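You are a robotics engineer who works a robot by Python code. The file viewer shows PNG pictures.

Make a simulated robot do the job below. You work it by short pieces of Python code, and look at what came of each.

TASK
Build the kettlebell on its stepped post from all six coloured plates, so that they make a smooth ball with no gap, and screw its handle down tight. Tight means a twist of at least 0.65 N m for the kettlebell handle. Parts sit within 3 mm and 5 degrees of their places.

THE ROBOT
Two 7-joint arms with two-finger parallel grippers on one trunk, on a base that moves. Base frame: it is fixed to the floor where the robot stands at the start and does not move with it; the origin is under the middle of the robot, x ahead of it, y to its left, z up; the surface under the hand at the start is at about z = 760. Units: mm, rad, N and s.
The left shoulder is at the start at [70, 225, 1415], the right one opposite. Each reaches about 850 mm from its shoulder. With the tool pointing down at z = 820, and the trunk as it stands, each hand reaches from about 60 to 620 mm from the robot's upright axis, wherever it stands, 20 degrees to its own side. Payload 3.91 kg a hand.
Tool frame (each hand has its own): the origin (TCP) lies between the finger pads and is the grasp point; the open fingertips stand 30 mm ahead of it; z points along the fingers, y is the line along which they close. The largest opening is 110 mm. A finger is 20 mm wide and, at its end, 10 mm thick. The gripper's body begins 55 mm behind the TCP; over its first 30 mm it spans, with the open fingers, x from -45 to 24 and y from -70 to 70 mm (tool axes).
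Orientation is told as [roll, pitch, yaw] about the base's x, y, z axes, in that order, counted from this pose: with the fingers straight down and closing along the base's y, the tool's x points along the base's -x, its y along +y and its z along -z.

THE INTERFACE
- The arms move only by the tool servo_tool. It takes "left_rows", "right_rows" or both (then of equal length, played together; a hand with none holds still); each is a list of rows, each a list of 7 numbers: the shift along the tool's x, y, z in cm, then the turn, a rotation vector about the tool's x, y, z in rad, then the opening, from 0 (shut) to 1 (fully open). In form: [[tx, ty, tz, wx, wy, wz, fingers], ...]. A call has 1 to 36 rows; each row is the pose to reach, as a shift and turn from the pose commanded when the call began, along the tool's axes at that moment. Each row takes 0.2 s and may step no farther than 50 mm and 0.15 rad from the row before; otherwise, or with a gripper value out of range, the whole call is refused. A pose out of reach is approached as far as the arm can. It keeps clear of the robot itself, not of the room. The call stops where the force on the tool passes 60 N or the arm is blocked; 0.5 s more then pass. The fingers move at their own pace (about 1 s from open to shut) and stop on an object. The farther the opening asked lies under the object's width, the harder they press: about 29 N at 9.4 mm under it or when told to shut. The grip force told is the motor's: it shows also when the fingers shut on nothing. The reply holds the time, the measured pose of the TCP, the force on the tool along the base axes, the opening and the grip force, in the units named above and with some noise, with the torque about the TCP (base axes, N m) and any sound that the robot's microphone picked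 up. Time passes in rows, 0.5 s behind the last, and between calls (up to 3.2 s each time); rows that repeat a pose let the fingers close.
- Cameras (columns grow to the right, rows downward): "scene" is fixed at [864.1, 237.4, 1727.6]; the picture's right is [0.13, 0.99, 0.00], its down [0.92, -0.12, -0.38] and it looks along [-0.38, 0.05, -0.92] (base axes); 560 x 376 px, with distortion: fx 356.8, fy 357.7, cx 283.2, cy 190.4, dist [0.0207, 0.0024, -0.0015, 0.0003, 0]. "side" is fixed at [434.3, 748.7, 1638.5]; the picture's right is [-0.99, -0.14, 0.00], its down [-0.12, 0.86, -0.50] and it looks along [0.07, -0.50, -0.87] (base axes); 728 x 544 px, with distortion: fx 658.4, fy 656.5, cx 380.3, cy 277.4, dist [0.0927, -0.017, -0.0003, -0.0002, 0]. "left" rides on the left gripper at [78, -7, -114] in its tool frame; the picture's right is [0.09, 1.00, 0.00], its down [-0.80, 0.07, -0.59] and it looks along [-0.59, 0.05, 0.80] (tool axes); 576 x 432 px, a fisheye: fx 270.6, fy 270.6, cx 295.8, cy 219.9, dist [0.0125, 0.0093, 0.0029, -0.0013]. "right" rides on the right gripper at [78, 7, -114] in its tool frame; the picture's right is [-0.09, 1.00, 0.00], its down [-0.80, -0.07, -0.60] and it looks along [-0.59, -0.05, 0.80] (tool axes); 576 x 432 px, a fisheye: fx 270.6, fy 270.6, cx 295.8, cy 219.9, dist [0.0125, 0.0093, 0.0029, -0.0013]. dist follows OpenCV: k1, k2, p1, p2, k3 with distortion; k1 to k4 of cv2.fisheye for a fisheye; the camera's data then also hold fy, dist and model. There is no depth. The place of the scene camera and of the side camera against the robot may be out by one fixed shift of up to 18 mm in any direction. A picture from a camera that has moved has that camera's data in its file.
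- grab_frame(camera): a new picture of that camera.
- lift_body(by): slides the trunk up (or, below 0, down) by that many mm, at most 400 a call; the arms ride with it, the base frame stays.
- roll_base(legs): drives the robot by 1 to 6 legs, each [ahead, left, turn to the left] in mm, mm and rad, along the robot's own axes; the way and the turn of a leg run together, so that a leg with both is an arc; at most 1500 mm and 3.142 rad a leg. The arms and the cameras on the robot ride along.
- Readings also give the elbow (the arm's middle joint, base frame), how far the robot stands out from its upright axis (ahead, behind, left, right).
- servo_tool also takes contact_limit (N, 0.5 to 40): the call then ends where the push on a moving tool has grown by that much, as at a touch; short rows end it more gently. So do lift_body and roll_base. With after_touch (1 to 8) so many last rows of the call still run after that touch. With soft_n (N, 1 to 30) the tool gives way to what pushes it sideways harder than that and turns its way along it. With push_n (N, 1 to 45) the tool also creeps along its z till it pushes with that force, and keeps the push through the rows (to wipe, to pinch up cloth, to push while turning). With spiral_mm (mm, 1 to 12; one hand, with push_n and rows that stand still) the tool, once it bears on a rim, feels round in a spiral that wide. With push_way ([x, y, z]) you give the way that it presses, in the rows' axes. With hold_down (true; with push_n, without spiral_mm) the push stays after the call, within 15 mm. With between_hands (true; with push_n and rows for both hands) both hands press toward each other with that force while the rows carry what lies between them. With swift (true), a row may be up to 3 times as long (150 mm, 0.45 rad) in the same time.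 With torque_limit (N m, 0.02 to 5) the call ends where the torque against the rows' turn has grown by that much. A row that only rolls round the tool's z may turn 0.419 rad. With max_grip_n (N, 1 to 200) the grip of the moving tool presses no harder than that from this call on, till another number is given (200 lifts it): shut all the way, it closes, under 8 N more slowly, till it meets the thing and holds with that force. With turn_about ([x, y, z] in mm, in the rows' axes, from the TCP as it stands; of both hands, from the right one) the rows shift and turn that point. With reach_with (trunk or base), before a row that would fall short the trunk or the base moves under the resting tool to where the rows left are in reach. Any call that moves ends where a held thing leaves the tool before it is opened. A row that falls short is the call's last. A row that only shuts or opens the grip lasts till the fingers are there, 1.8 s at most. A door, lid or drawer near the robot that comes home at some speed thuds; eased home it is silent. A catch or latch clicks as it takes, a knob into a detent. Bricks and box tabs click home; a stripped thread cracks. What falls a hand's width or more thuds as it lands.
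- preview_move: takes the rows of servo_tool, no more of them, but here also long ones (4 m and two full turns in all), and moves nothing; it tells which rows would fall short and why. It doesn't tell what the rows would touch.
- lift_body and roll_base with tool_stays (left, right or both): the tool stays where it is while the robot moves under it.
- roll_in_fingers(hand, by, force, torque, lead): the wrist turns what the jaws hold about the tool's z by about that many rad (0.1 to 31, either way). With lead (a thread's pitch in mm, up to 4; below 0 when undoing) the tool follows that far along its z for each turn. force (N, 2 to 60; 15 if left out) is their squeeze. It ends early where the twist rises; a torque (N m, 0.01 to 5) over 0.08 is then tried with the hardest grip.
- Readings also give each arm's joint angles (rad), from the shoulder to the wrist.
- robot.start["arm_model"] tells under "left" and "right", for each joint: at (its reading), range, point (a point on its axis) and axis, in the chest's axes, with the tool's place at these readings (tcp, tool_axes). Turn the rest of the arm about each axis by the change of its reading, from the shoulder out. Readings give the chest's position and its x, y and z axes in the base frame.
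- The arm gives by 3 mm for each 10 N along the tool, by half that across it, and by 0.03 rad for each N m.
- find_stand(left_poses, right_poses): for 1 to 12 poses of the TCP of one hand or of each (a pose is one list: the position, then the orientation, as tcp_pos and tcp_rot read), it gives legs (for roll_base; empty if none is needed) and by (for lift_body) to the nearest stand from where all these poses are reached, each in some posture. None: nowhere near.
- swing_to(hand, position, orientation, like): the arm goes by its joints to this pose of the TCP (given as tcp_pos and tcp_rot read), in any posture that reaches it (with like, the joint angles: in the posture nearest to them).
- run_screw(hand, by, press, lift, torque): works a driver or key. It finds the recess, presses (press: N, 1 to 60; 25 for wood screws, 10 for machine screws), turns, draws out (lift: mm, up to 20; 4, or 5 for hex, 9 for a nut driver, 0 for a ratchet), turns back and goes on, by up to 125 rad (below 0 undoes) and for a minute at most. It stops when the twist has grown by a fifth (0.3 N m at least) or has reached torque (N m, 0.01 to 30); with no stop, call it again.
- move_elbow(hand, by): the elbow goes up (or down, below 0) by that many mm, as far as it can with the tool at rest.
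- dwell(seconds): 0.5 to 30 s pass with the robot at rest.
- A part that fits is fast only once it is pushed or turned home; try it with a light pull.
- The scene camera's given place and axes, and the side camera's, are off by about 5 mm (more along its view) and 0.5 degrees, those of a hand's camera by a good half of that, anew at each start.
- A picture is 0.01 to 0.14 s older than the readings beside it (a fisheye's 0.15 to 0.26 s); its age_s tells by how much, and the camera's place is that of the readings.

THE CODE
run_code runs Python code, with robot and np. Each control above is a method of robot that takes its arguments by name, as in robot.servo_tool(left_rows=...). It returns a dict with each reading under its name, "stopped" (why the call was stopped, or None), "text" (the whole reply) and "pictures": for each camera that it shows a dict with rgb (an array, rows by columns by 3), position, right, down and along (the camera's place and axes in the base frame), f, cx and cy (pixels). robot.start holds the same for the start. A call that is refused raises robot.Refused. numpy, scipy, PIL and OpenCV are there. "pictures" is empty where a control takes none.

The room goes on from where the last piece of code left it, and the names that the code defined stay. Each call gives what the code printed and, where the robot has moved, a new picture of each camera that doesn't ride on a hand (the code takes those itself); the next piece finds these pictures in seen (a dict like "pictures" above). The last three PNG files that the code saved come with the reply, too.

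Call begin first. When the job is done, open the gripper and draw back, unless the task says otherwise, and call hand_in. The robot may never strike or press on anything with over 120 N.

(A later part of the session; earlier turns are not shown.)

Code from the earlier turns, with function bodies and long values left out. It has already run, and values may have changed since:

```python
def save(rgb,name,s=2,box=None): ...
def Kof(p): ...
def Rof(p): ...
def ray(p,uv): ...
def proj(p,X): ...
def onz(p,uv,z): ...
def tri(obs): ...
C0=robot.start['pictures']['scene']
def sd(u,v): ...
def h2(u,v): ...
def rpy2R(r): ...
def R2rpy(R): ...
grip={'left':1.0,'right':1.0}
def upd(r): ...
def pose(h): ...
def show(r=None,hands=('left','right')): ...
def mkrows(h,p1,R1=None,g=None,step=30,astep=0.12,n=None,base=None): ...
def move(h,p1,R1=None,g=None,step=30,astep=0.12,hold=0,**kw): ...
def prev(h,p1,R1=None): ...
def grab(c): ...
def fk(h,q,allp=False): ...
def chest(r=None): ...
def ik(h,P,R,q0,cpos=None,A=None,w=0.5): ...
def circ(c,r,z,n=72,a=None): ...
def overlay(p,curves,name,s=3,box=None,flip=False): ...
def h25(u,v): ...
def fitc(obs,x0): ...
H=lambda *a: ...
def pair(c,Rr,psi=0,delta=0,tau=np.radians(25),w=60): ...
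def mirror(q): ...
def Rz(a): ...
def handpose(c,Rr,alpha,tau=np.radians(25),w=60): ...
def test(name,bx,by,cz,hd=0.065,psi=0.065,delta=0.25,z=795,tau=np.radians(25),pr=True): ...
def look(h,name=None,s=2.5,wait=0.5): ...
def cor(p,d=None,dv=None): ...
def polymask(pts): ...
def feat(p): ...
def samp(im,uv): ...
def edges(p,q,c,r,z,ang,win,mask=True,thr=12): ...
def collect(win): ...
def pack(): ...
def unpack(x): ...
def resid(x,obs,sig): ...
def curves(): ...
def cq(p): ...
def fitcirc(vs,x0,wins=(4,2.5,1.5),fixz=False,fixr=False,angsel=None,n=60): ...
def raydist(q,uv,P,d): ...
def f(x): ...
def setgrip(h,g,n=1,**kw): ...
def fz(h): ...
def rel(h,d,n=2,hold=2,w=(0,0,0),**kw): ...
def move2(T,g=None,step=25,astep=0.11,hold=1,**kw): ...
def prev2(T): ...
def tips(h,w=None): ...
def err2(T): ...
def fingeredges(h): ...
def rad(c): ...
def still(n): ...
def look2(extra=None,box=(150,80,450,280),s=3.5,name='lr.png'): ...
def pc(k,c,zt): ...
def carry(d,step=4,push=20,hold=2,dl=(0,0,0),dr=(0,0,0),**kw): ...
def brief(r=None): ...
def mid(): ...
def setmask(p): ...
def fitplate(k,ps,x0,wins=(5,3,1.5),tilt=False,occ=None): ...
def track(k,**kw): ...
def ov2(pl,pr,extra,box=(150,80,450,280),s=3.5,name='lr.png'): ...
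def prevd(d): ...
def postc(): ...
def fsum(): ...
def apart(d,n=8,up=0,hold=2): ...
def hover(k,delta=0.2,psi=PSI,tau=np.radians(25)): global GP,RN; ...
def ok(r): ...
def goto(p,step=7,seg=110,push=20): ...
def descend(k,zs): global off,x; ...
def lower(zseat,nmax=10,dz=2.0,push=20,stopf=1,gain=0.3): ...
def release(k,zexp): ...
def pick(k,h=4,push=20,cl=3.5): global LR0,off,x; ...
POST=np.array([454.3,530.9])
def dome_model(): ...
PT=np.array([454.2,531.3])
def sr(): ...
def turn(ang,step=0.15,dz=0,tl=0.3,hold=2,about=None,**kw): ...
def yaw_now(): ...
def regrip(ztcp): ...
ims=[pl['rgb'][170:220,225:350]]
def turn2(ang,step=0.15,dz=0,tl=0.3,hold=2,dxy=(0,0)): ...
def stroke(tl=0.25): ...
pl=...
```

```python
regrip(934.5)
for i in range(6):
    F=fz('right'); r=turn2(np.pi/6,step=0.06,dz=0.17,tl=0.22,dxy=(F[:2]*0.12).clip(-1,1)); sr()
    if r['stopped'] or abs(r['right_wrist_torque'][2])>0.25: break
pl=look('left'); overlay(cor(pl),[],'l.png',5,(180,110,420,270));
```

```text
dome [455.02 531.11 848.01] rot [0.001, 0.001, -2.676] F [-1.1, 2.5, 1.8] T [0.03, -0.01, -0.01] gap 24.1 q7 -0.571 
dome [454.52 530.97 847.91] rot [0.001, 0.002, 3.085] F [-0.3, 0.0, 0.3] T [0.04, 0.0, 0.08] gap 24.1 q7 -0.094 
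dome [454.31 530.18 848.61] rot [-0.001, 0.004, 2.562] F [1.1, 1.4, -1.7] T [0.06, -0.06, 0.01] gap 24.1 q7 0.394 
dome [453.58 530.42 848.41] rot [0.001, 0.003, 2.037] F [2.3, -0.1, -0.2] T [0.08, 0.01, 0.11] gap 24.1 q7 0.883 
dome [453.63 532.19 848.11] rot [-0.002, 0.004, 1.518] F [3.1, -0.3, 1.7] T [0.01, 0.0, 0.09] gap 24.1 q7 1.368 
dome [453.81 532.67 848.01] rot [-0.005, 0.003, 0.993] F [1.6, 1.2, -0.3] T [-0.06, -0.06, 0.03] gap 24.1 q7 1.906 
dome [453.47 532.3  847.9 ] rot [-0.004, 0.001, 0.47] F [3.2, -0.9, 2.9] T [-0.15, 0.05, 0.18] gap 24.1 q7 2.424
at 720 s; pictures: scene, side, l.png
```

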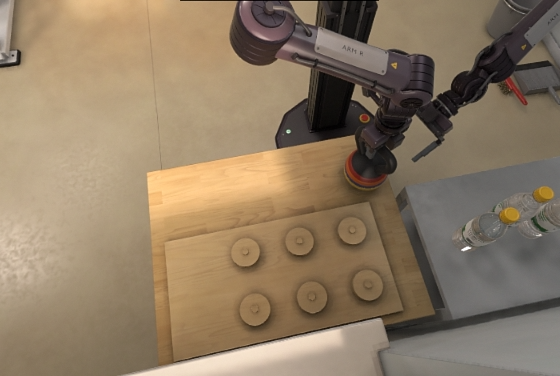

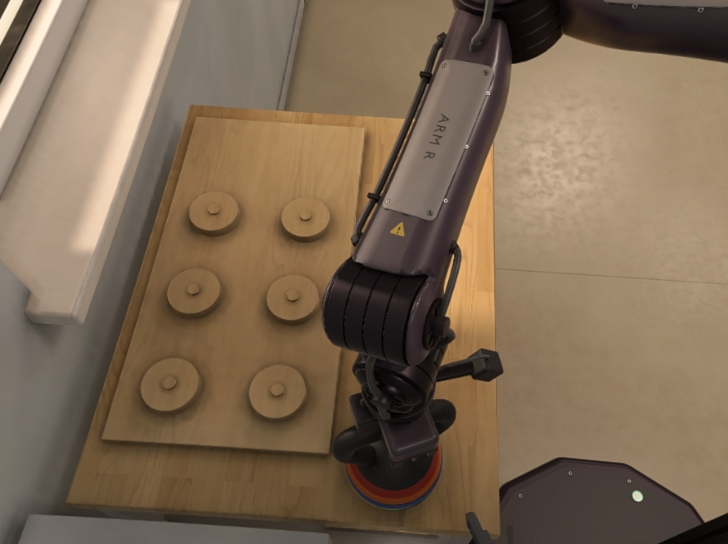

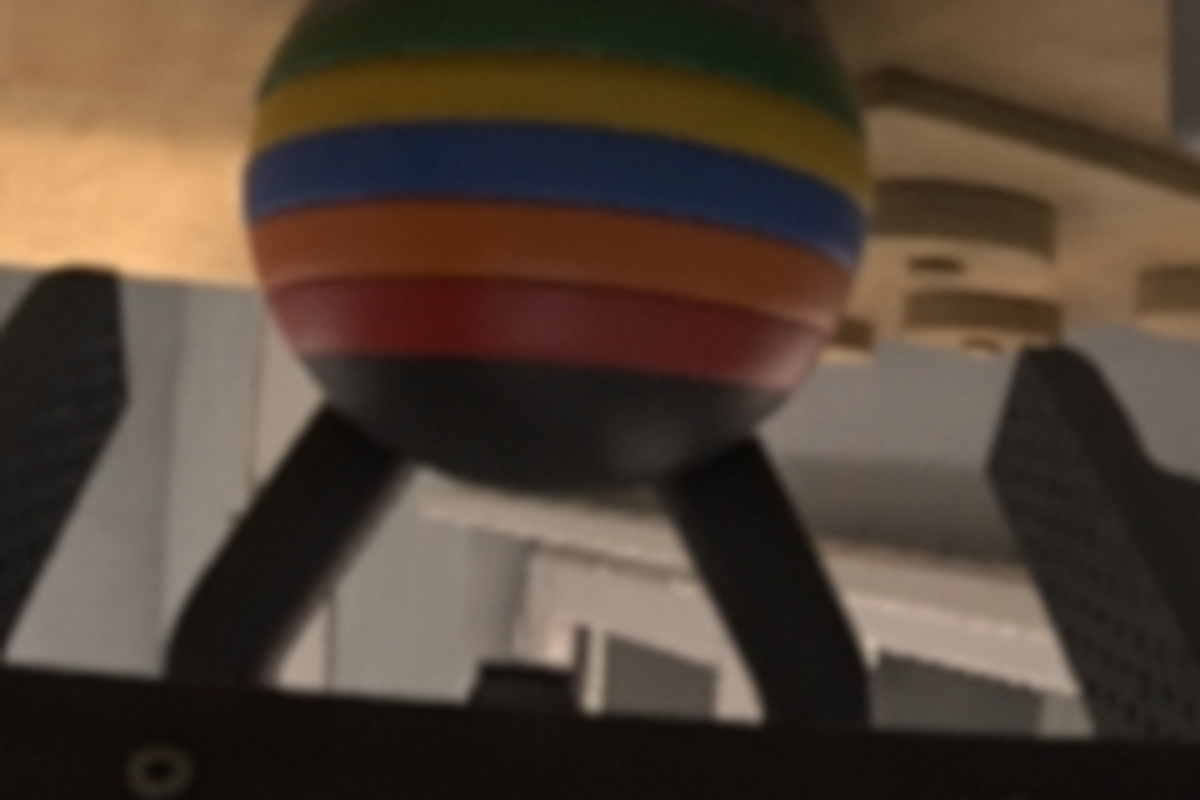

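```python
regrip(934)
log=[]
def tstep(a):
    r=upd(robot.servo_tool(right_rows=[[0,0,0,0,0,a*i/2,grip['right']] for i in (1,2)]+[[0,0,0,0,0,a,grip['right']]]*3))
    log.append((yaw_now(),r['right_wrist_torque'][2],r['right_finger_gap'])); sr(); return r
for i in range(16):
    r=tstep(0.06)
    if r['right_wrist_torque'][2]>0.55 or r['right_finger_gap']>26.5 or r['stopped']: break
```

```text
dome [456.29 532.39 847.1 ] rot [-0.001, -0.001, -2.67] F [-0.8, 1.4, -0.1] T [0.07, -0.01, 0.0] gap 24.0 q7 -0.531 
dome [456.08 532.2  847.1 ] rot [-0.001, -0.002, -2.72] F [-0.5, 2.5, 0.0] T [0.07, -0.01, 0.29] gap 24.0 q7 -0.485 
dome [456.13 532.06 847.1 ] rot [-0.001, -0.001, -2.781] F [1.9, 3.3, 0.3] T [0.03, -0.05, 0.35] gap 24.0 q7 -0.431 
dome [456.11 531.88 847.1 ] rot [-0.001, -0.002, -2.831] F [-1.6, 1.6, 4.8] T [0.01, -0.04, 0.47] gap 24.0 q7 -0.389 
dome [456.11 531.55 847.11] rot [0.001, -0.002, -2.893] F [-2.2, 1.1, 2.5] T [0.03, 0.01, 0.58] gap 23.8 q7 -0.34
at 735 s; pictures: scene, side
```

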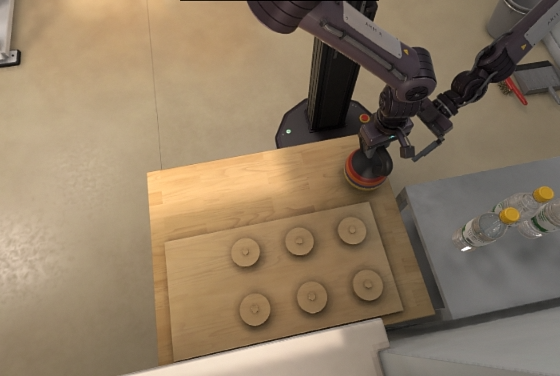

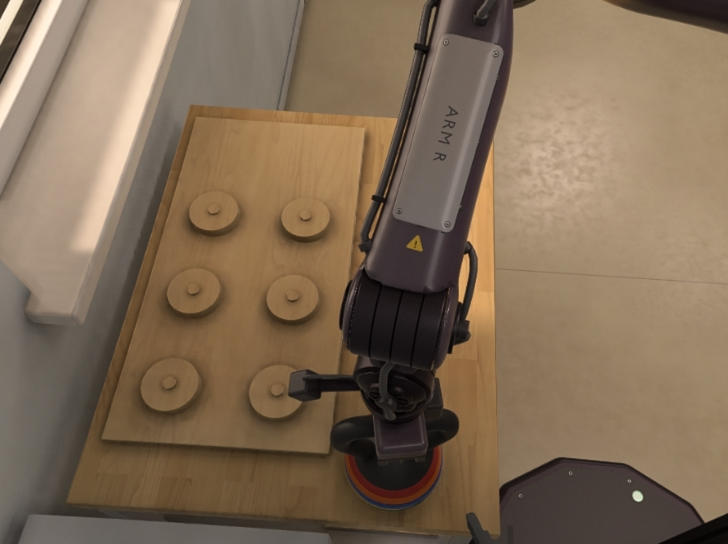

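```python
for i in range(8):
    r=tstep(0.045)
    if r['right_wrist_torque'][2]>0.88 or r['right_finger_gap']>27 or r['stopped']: break
r=upd(robot.dwell(seconds=1.0)); sr()
pr=look('right','r.png',2); pl=look('left',wait=0); overlay(cor(pl),[],'l.png',4,(170,70,430,270));
```

```text
dome [456.13 531.61 847.11] rot [0.0, -0.001, -2.935] F [-0.1, 0.5, 2.3] T [0.0, -0.06, 0.74] gap 23.8 q7 -0.302 
dome [455.96 531.37 847.11] rot [0.002, -0.003, -2.974] F [1.9, -0.7, 1.9] T [0.02, -0.06, 0.79] gap 23.8 q7 -0.267 
dome [455.88 531.4  847.1 ] rot [0.0, -0.003, -3.023] F [0.4, -0.2, 2.2] T [0.02, -0.01, 0.85] gap 23.9 q7 -0.223 
dome [455.86 530.51 848.01] rot [0.003, -0.003, -3.061] F [0.2, 0.0, 2.1] T [0.02, -0.01, 0.87] gap 24.9 q7 -0.188 
dome [456.14 530.41 848.01] rot [0.004, 0.002, -3.109] F [0.9, -0.3, 1.5] T [-0.02, 0.01, 0.89] gap 25.5 q7 -0.141 
dome [456.13 530.41 848.01] rot [0.004, 0.002, -3.11] F [1.8, 0.9, 2.7] T [0.01, -0.01, 0.8] gap 25.5 q7 -0.14
at 742 s; pictures: scene, side, r.png, l.png
```

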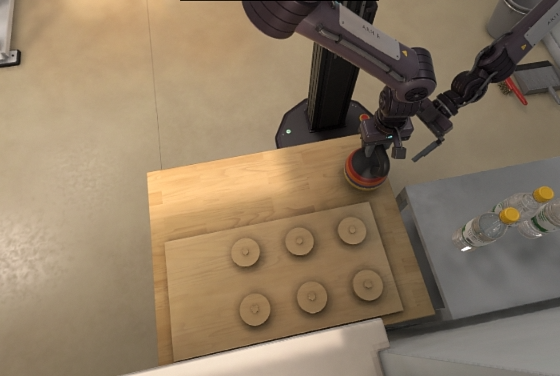

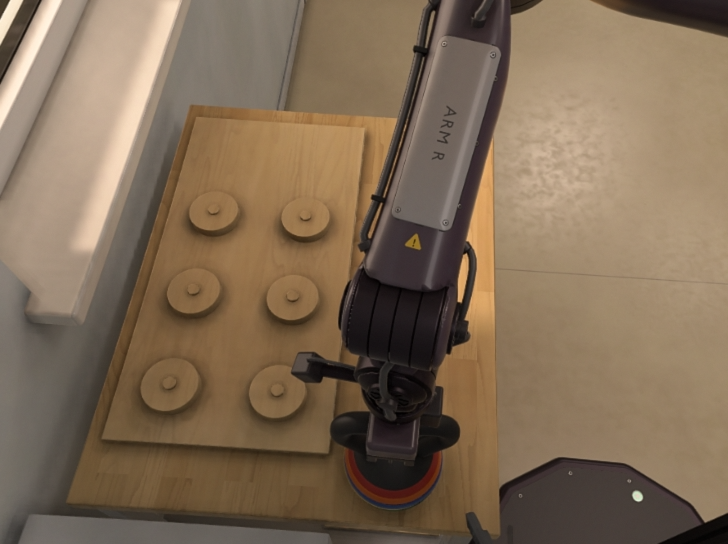

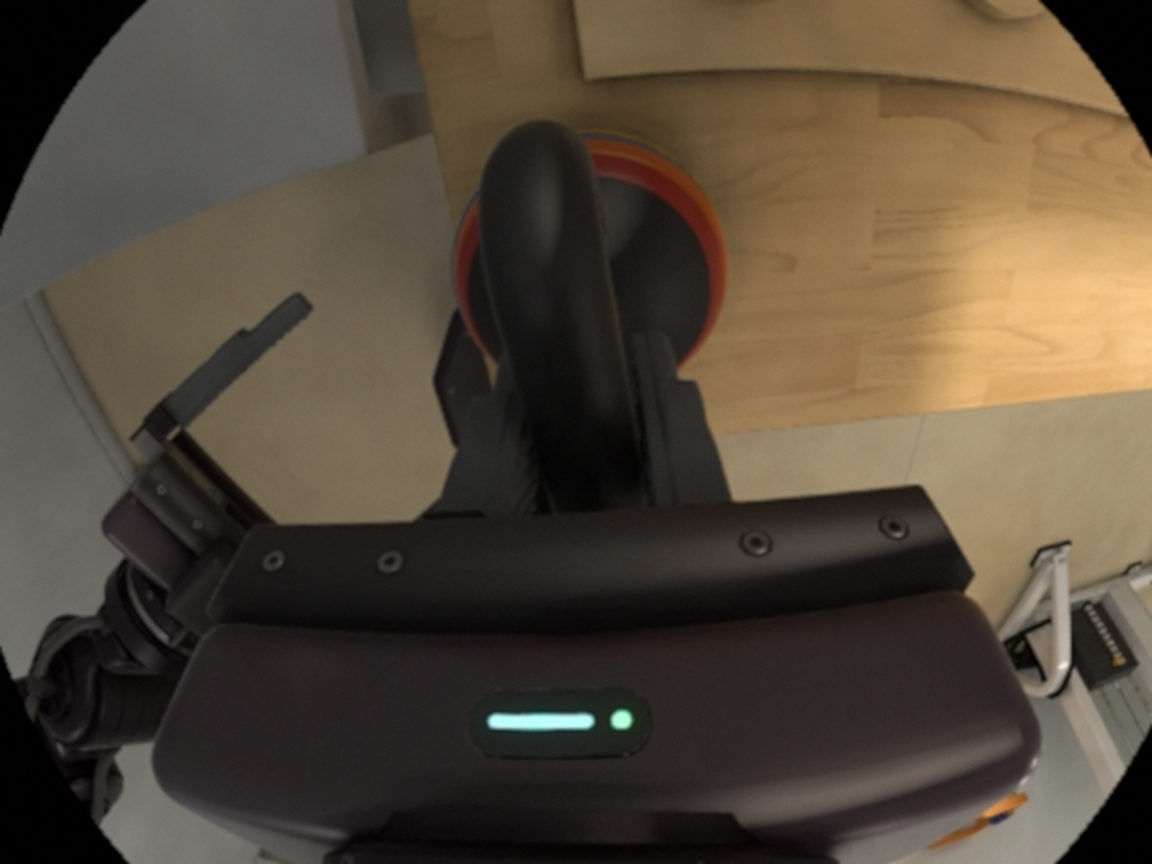

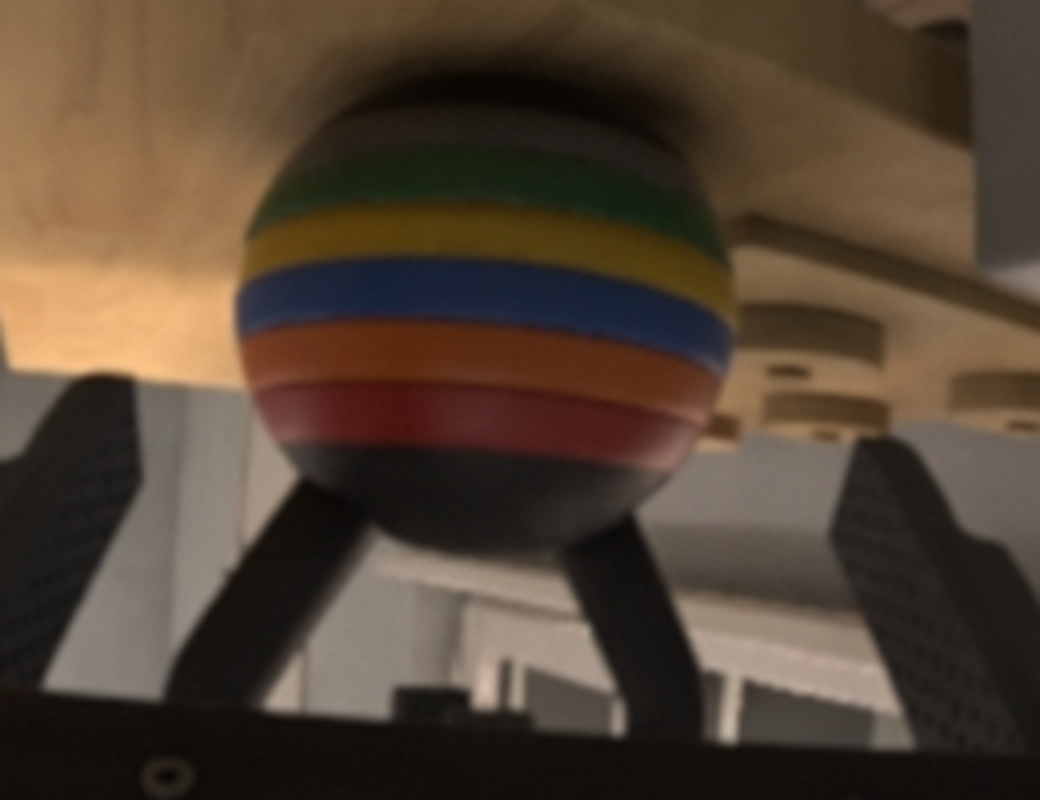

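```python
r=setgrip('right',0.7,3); sr()
r=rel('right',[0,0,90],n=6,contact_limit=8); sr()
r=move('right',[440,330,1060],rpy2R([0,0,1.6]),g=1.0,step=20); show(r,['right'])
a=np.radians(125); Pv=np.r_[POST+170*np.array([np.cos(a),np.sin(a)]),850]; Rv=rpy2R([0,-1.22,a-np.pi])
prev('left',Pv,Rv)
r=move('left',Pv,Rv,step=12,hold=1); show(r,['left'])
pl=look('left'); overlay(cor(pl),[],'l.png',5,(190,70,400,270),flip=True)
pr=look('right',wait=0); overlay(cor(pr),[],'r.png',4,(170,100,430,270),flip=True);
```

```text
dome [455.64 530.66 847.61] rot [0.003, -0.001, -3.136] F [-0.4, -0.5, 0.5] T [-0.03, -0.01, -0.04] gap 76.7 q7 -0.117 
dome [455.04 530.66 936.51] rot [0.003, -0.001, -3.136] F [0.0, -0.5, 0.3] T [0.01, -0.01, 0.0] gap 76.7 q7 -0.052 
t 750.7 stopped None
  right [440.3, 327.4, 1059.3] [-0.001, -0.006, 1.595] F [-0.7, -0.2, 0.7] T [0.03, 0.01, 0.01] gap 109.9 gf 0.0 q [1.894, 1.124, -2.047, 2.128, -1.335, 0.021, 1.009]
  | right joints allow a turn about the tool's z of: [1.92, -4.014]
every row is in reach
t 752.4 stopped None
  left [359.2, 671.2, 852.5] [-0.012, -1.218, -0.953] F [-0.2, 0.2, 0.6] T [0.02, -0.04, 0.02] gap 110.0 gf 0.0 q [0.368, 0.951, -1.658, 1.702, 0.433, 0.257, 0.644]
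  | left joints allow a turn about the tool's z of: [4.014, -3.316]
at 753 s; pictures: scene, side, l.png, r.png
```

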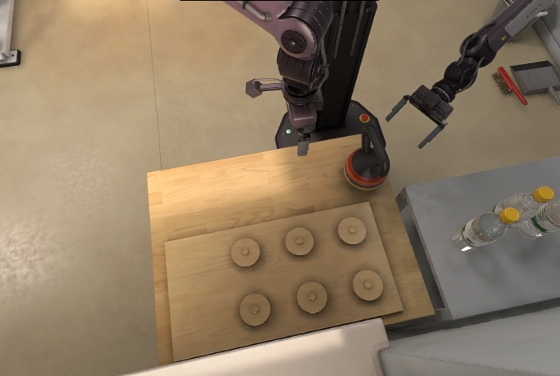

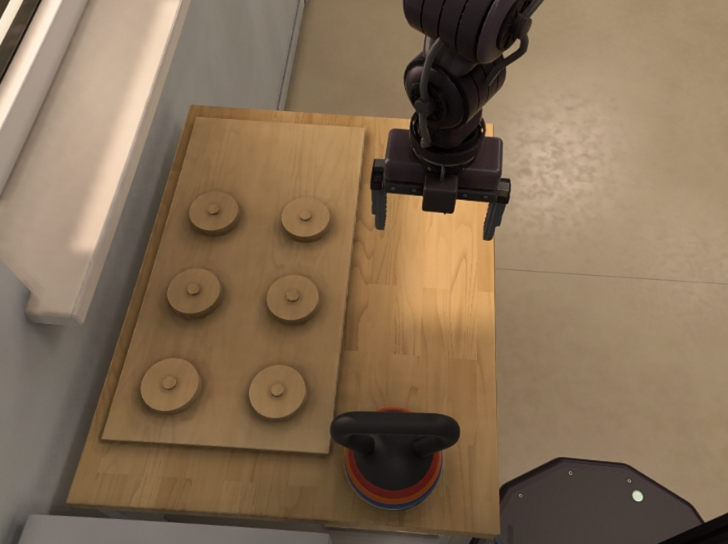

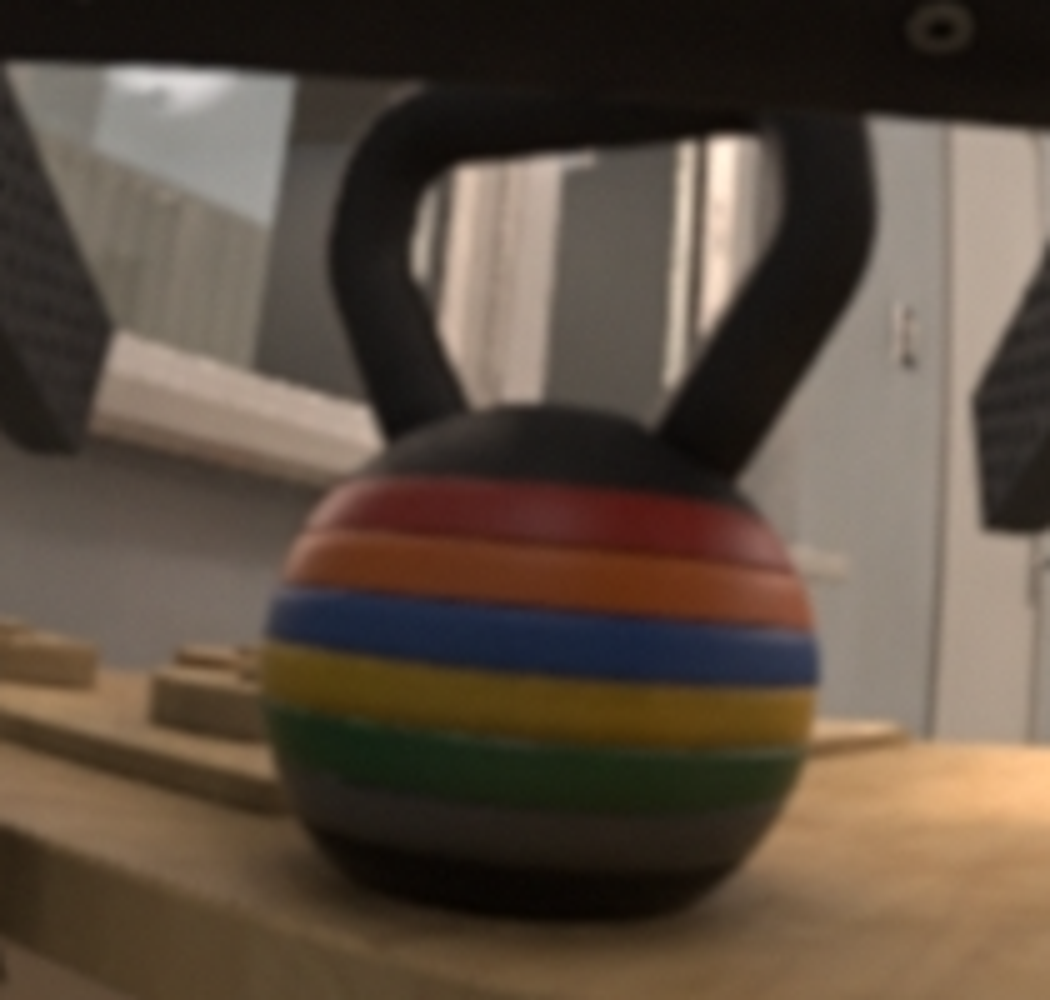

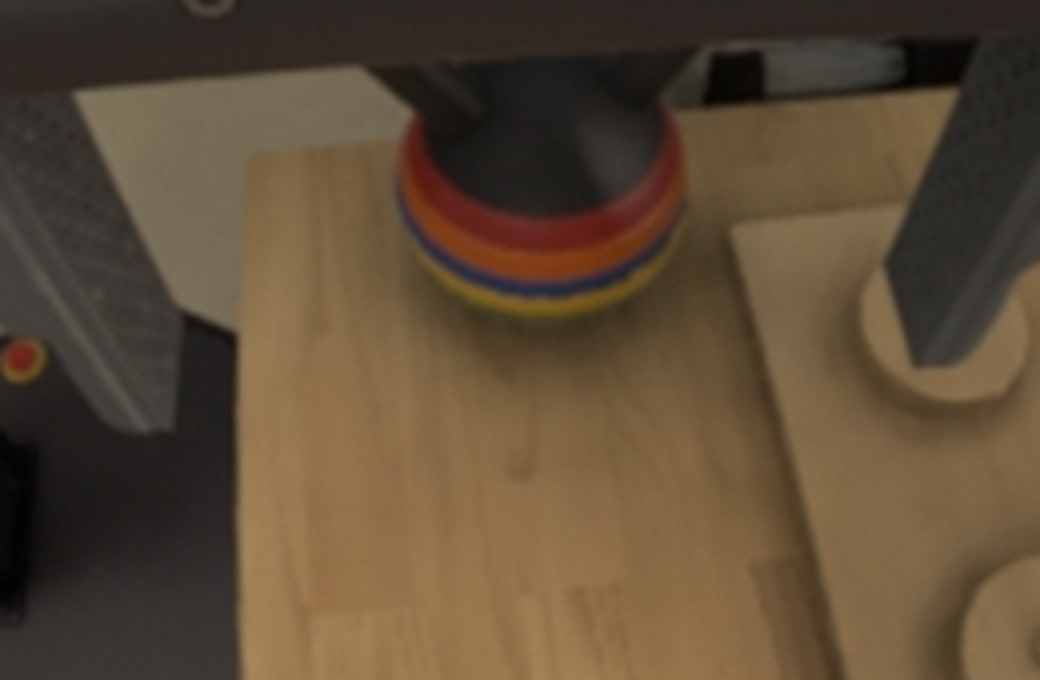

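```python
r=move('left',[330,760,1020],rpy2R([0,-0.6,-0.9]),step=20,hold=1); show()
ps=grab('scene'); save(np.hstack([C0['rgb'],ps['rgb']]),'cmp.png',1.5)
```

```text
t 755.4 stopped None
  left [329.5, 761.6, 1017.3] [0.01, -0.599, -0.902] F [0.3, 0.7, 0.3] T [0.04, 0.01, 0.01] gap 110.0 gf 0.1 q [0.745, 1.58, -1.393, 2.51, -0.508, -0.344, 1.159]
  right [440.1, 328.4, 1058.7] [-0.002, -0.001, 1.598] F [-0.2, 0.2, -0.3] T [-0.02, -0.03, -0.04] gap 109.9 gf 0.2 q [1.894, 1.117, -2.047, 2.126, -1.337, 0.019, 1.011]
  | left joints allow a turn about the tool's z of: [4.189, -1.745]
at 755 s; pictures: scene, side, cmp.png
```

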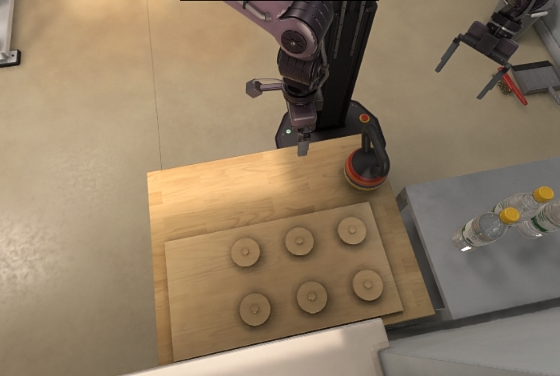

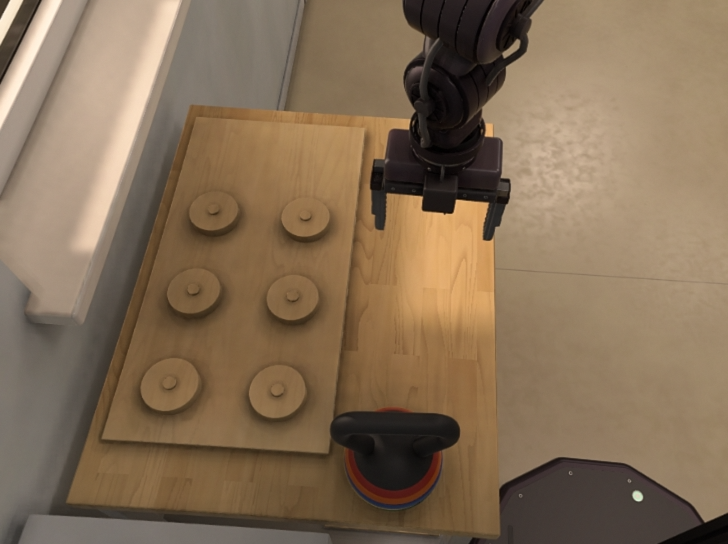

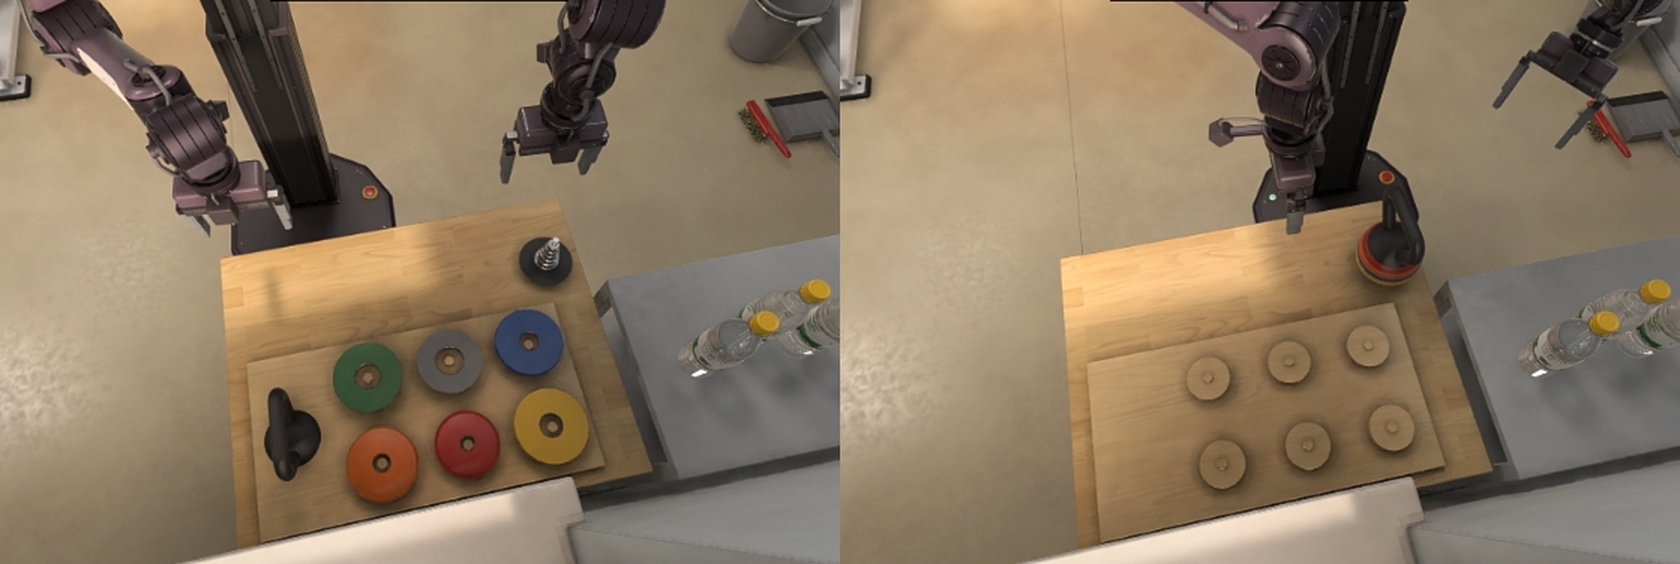

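Request:
hand_in()

```text
Handed in.
```

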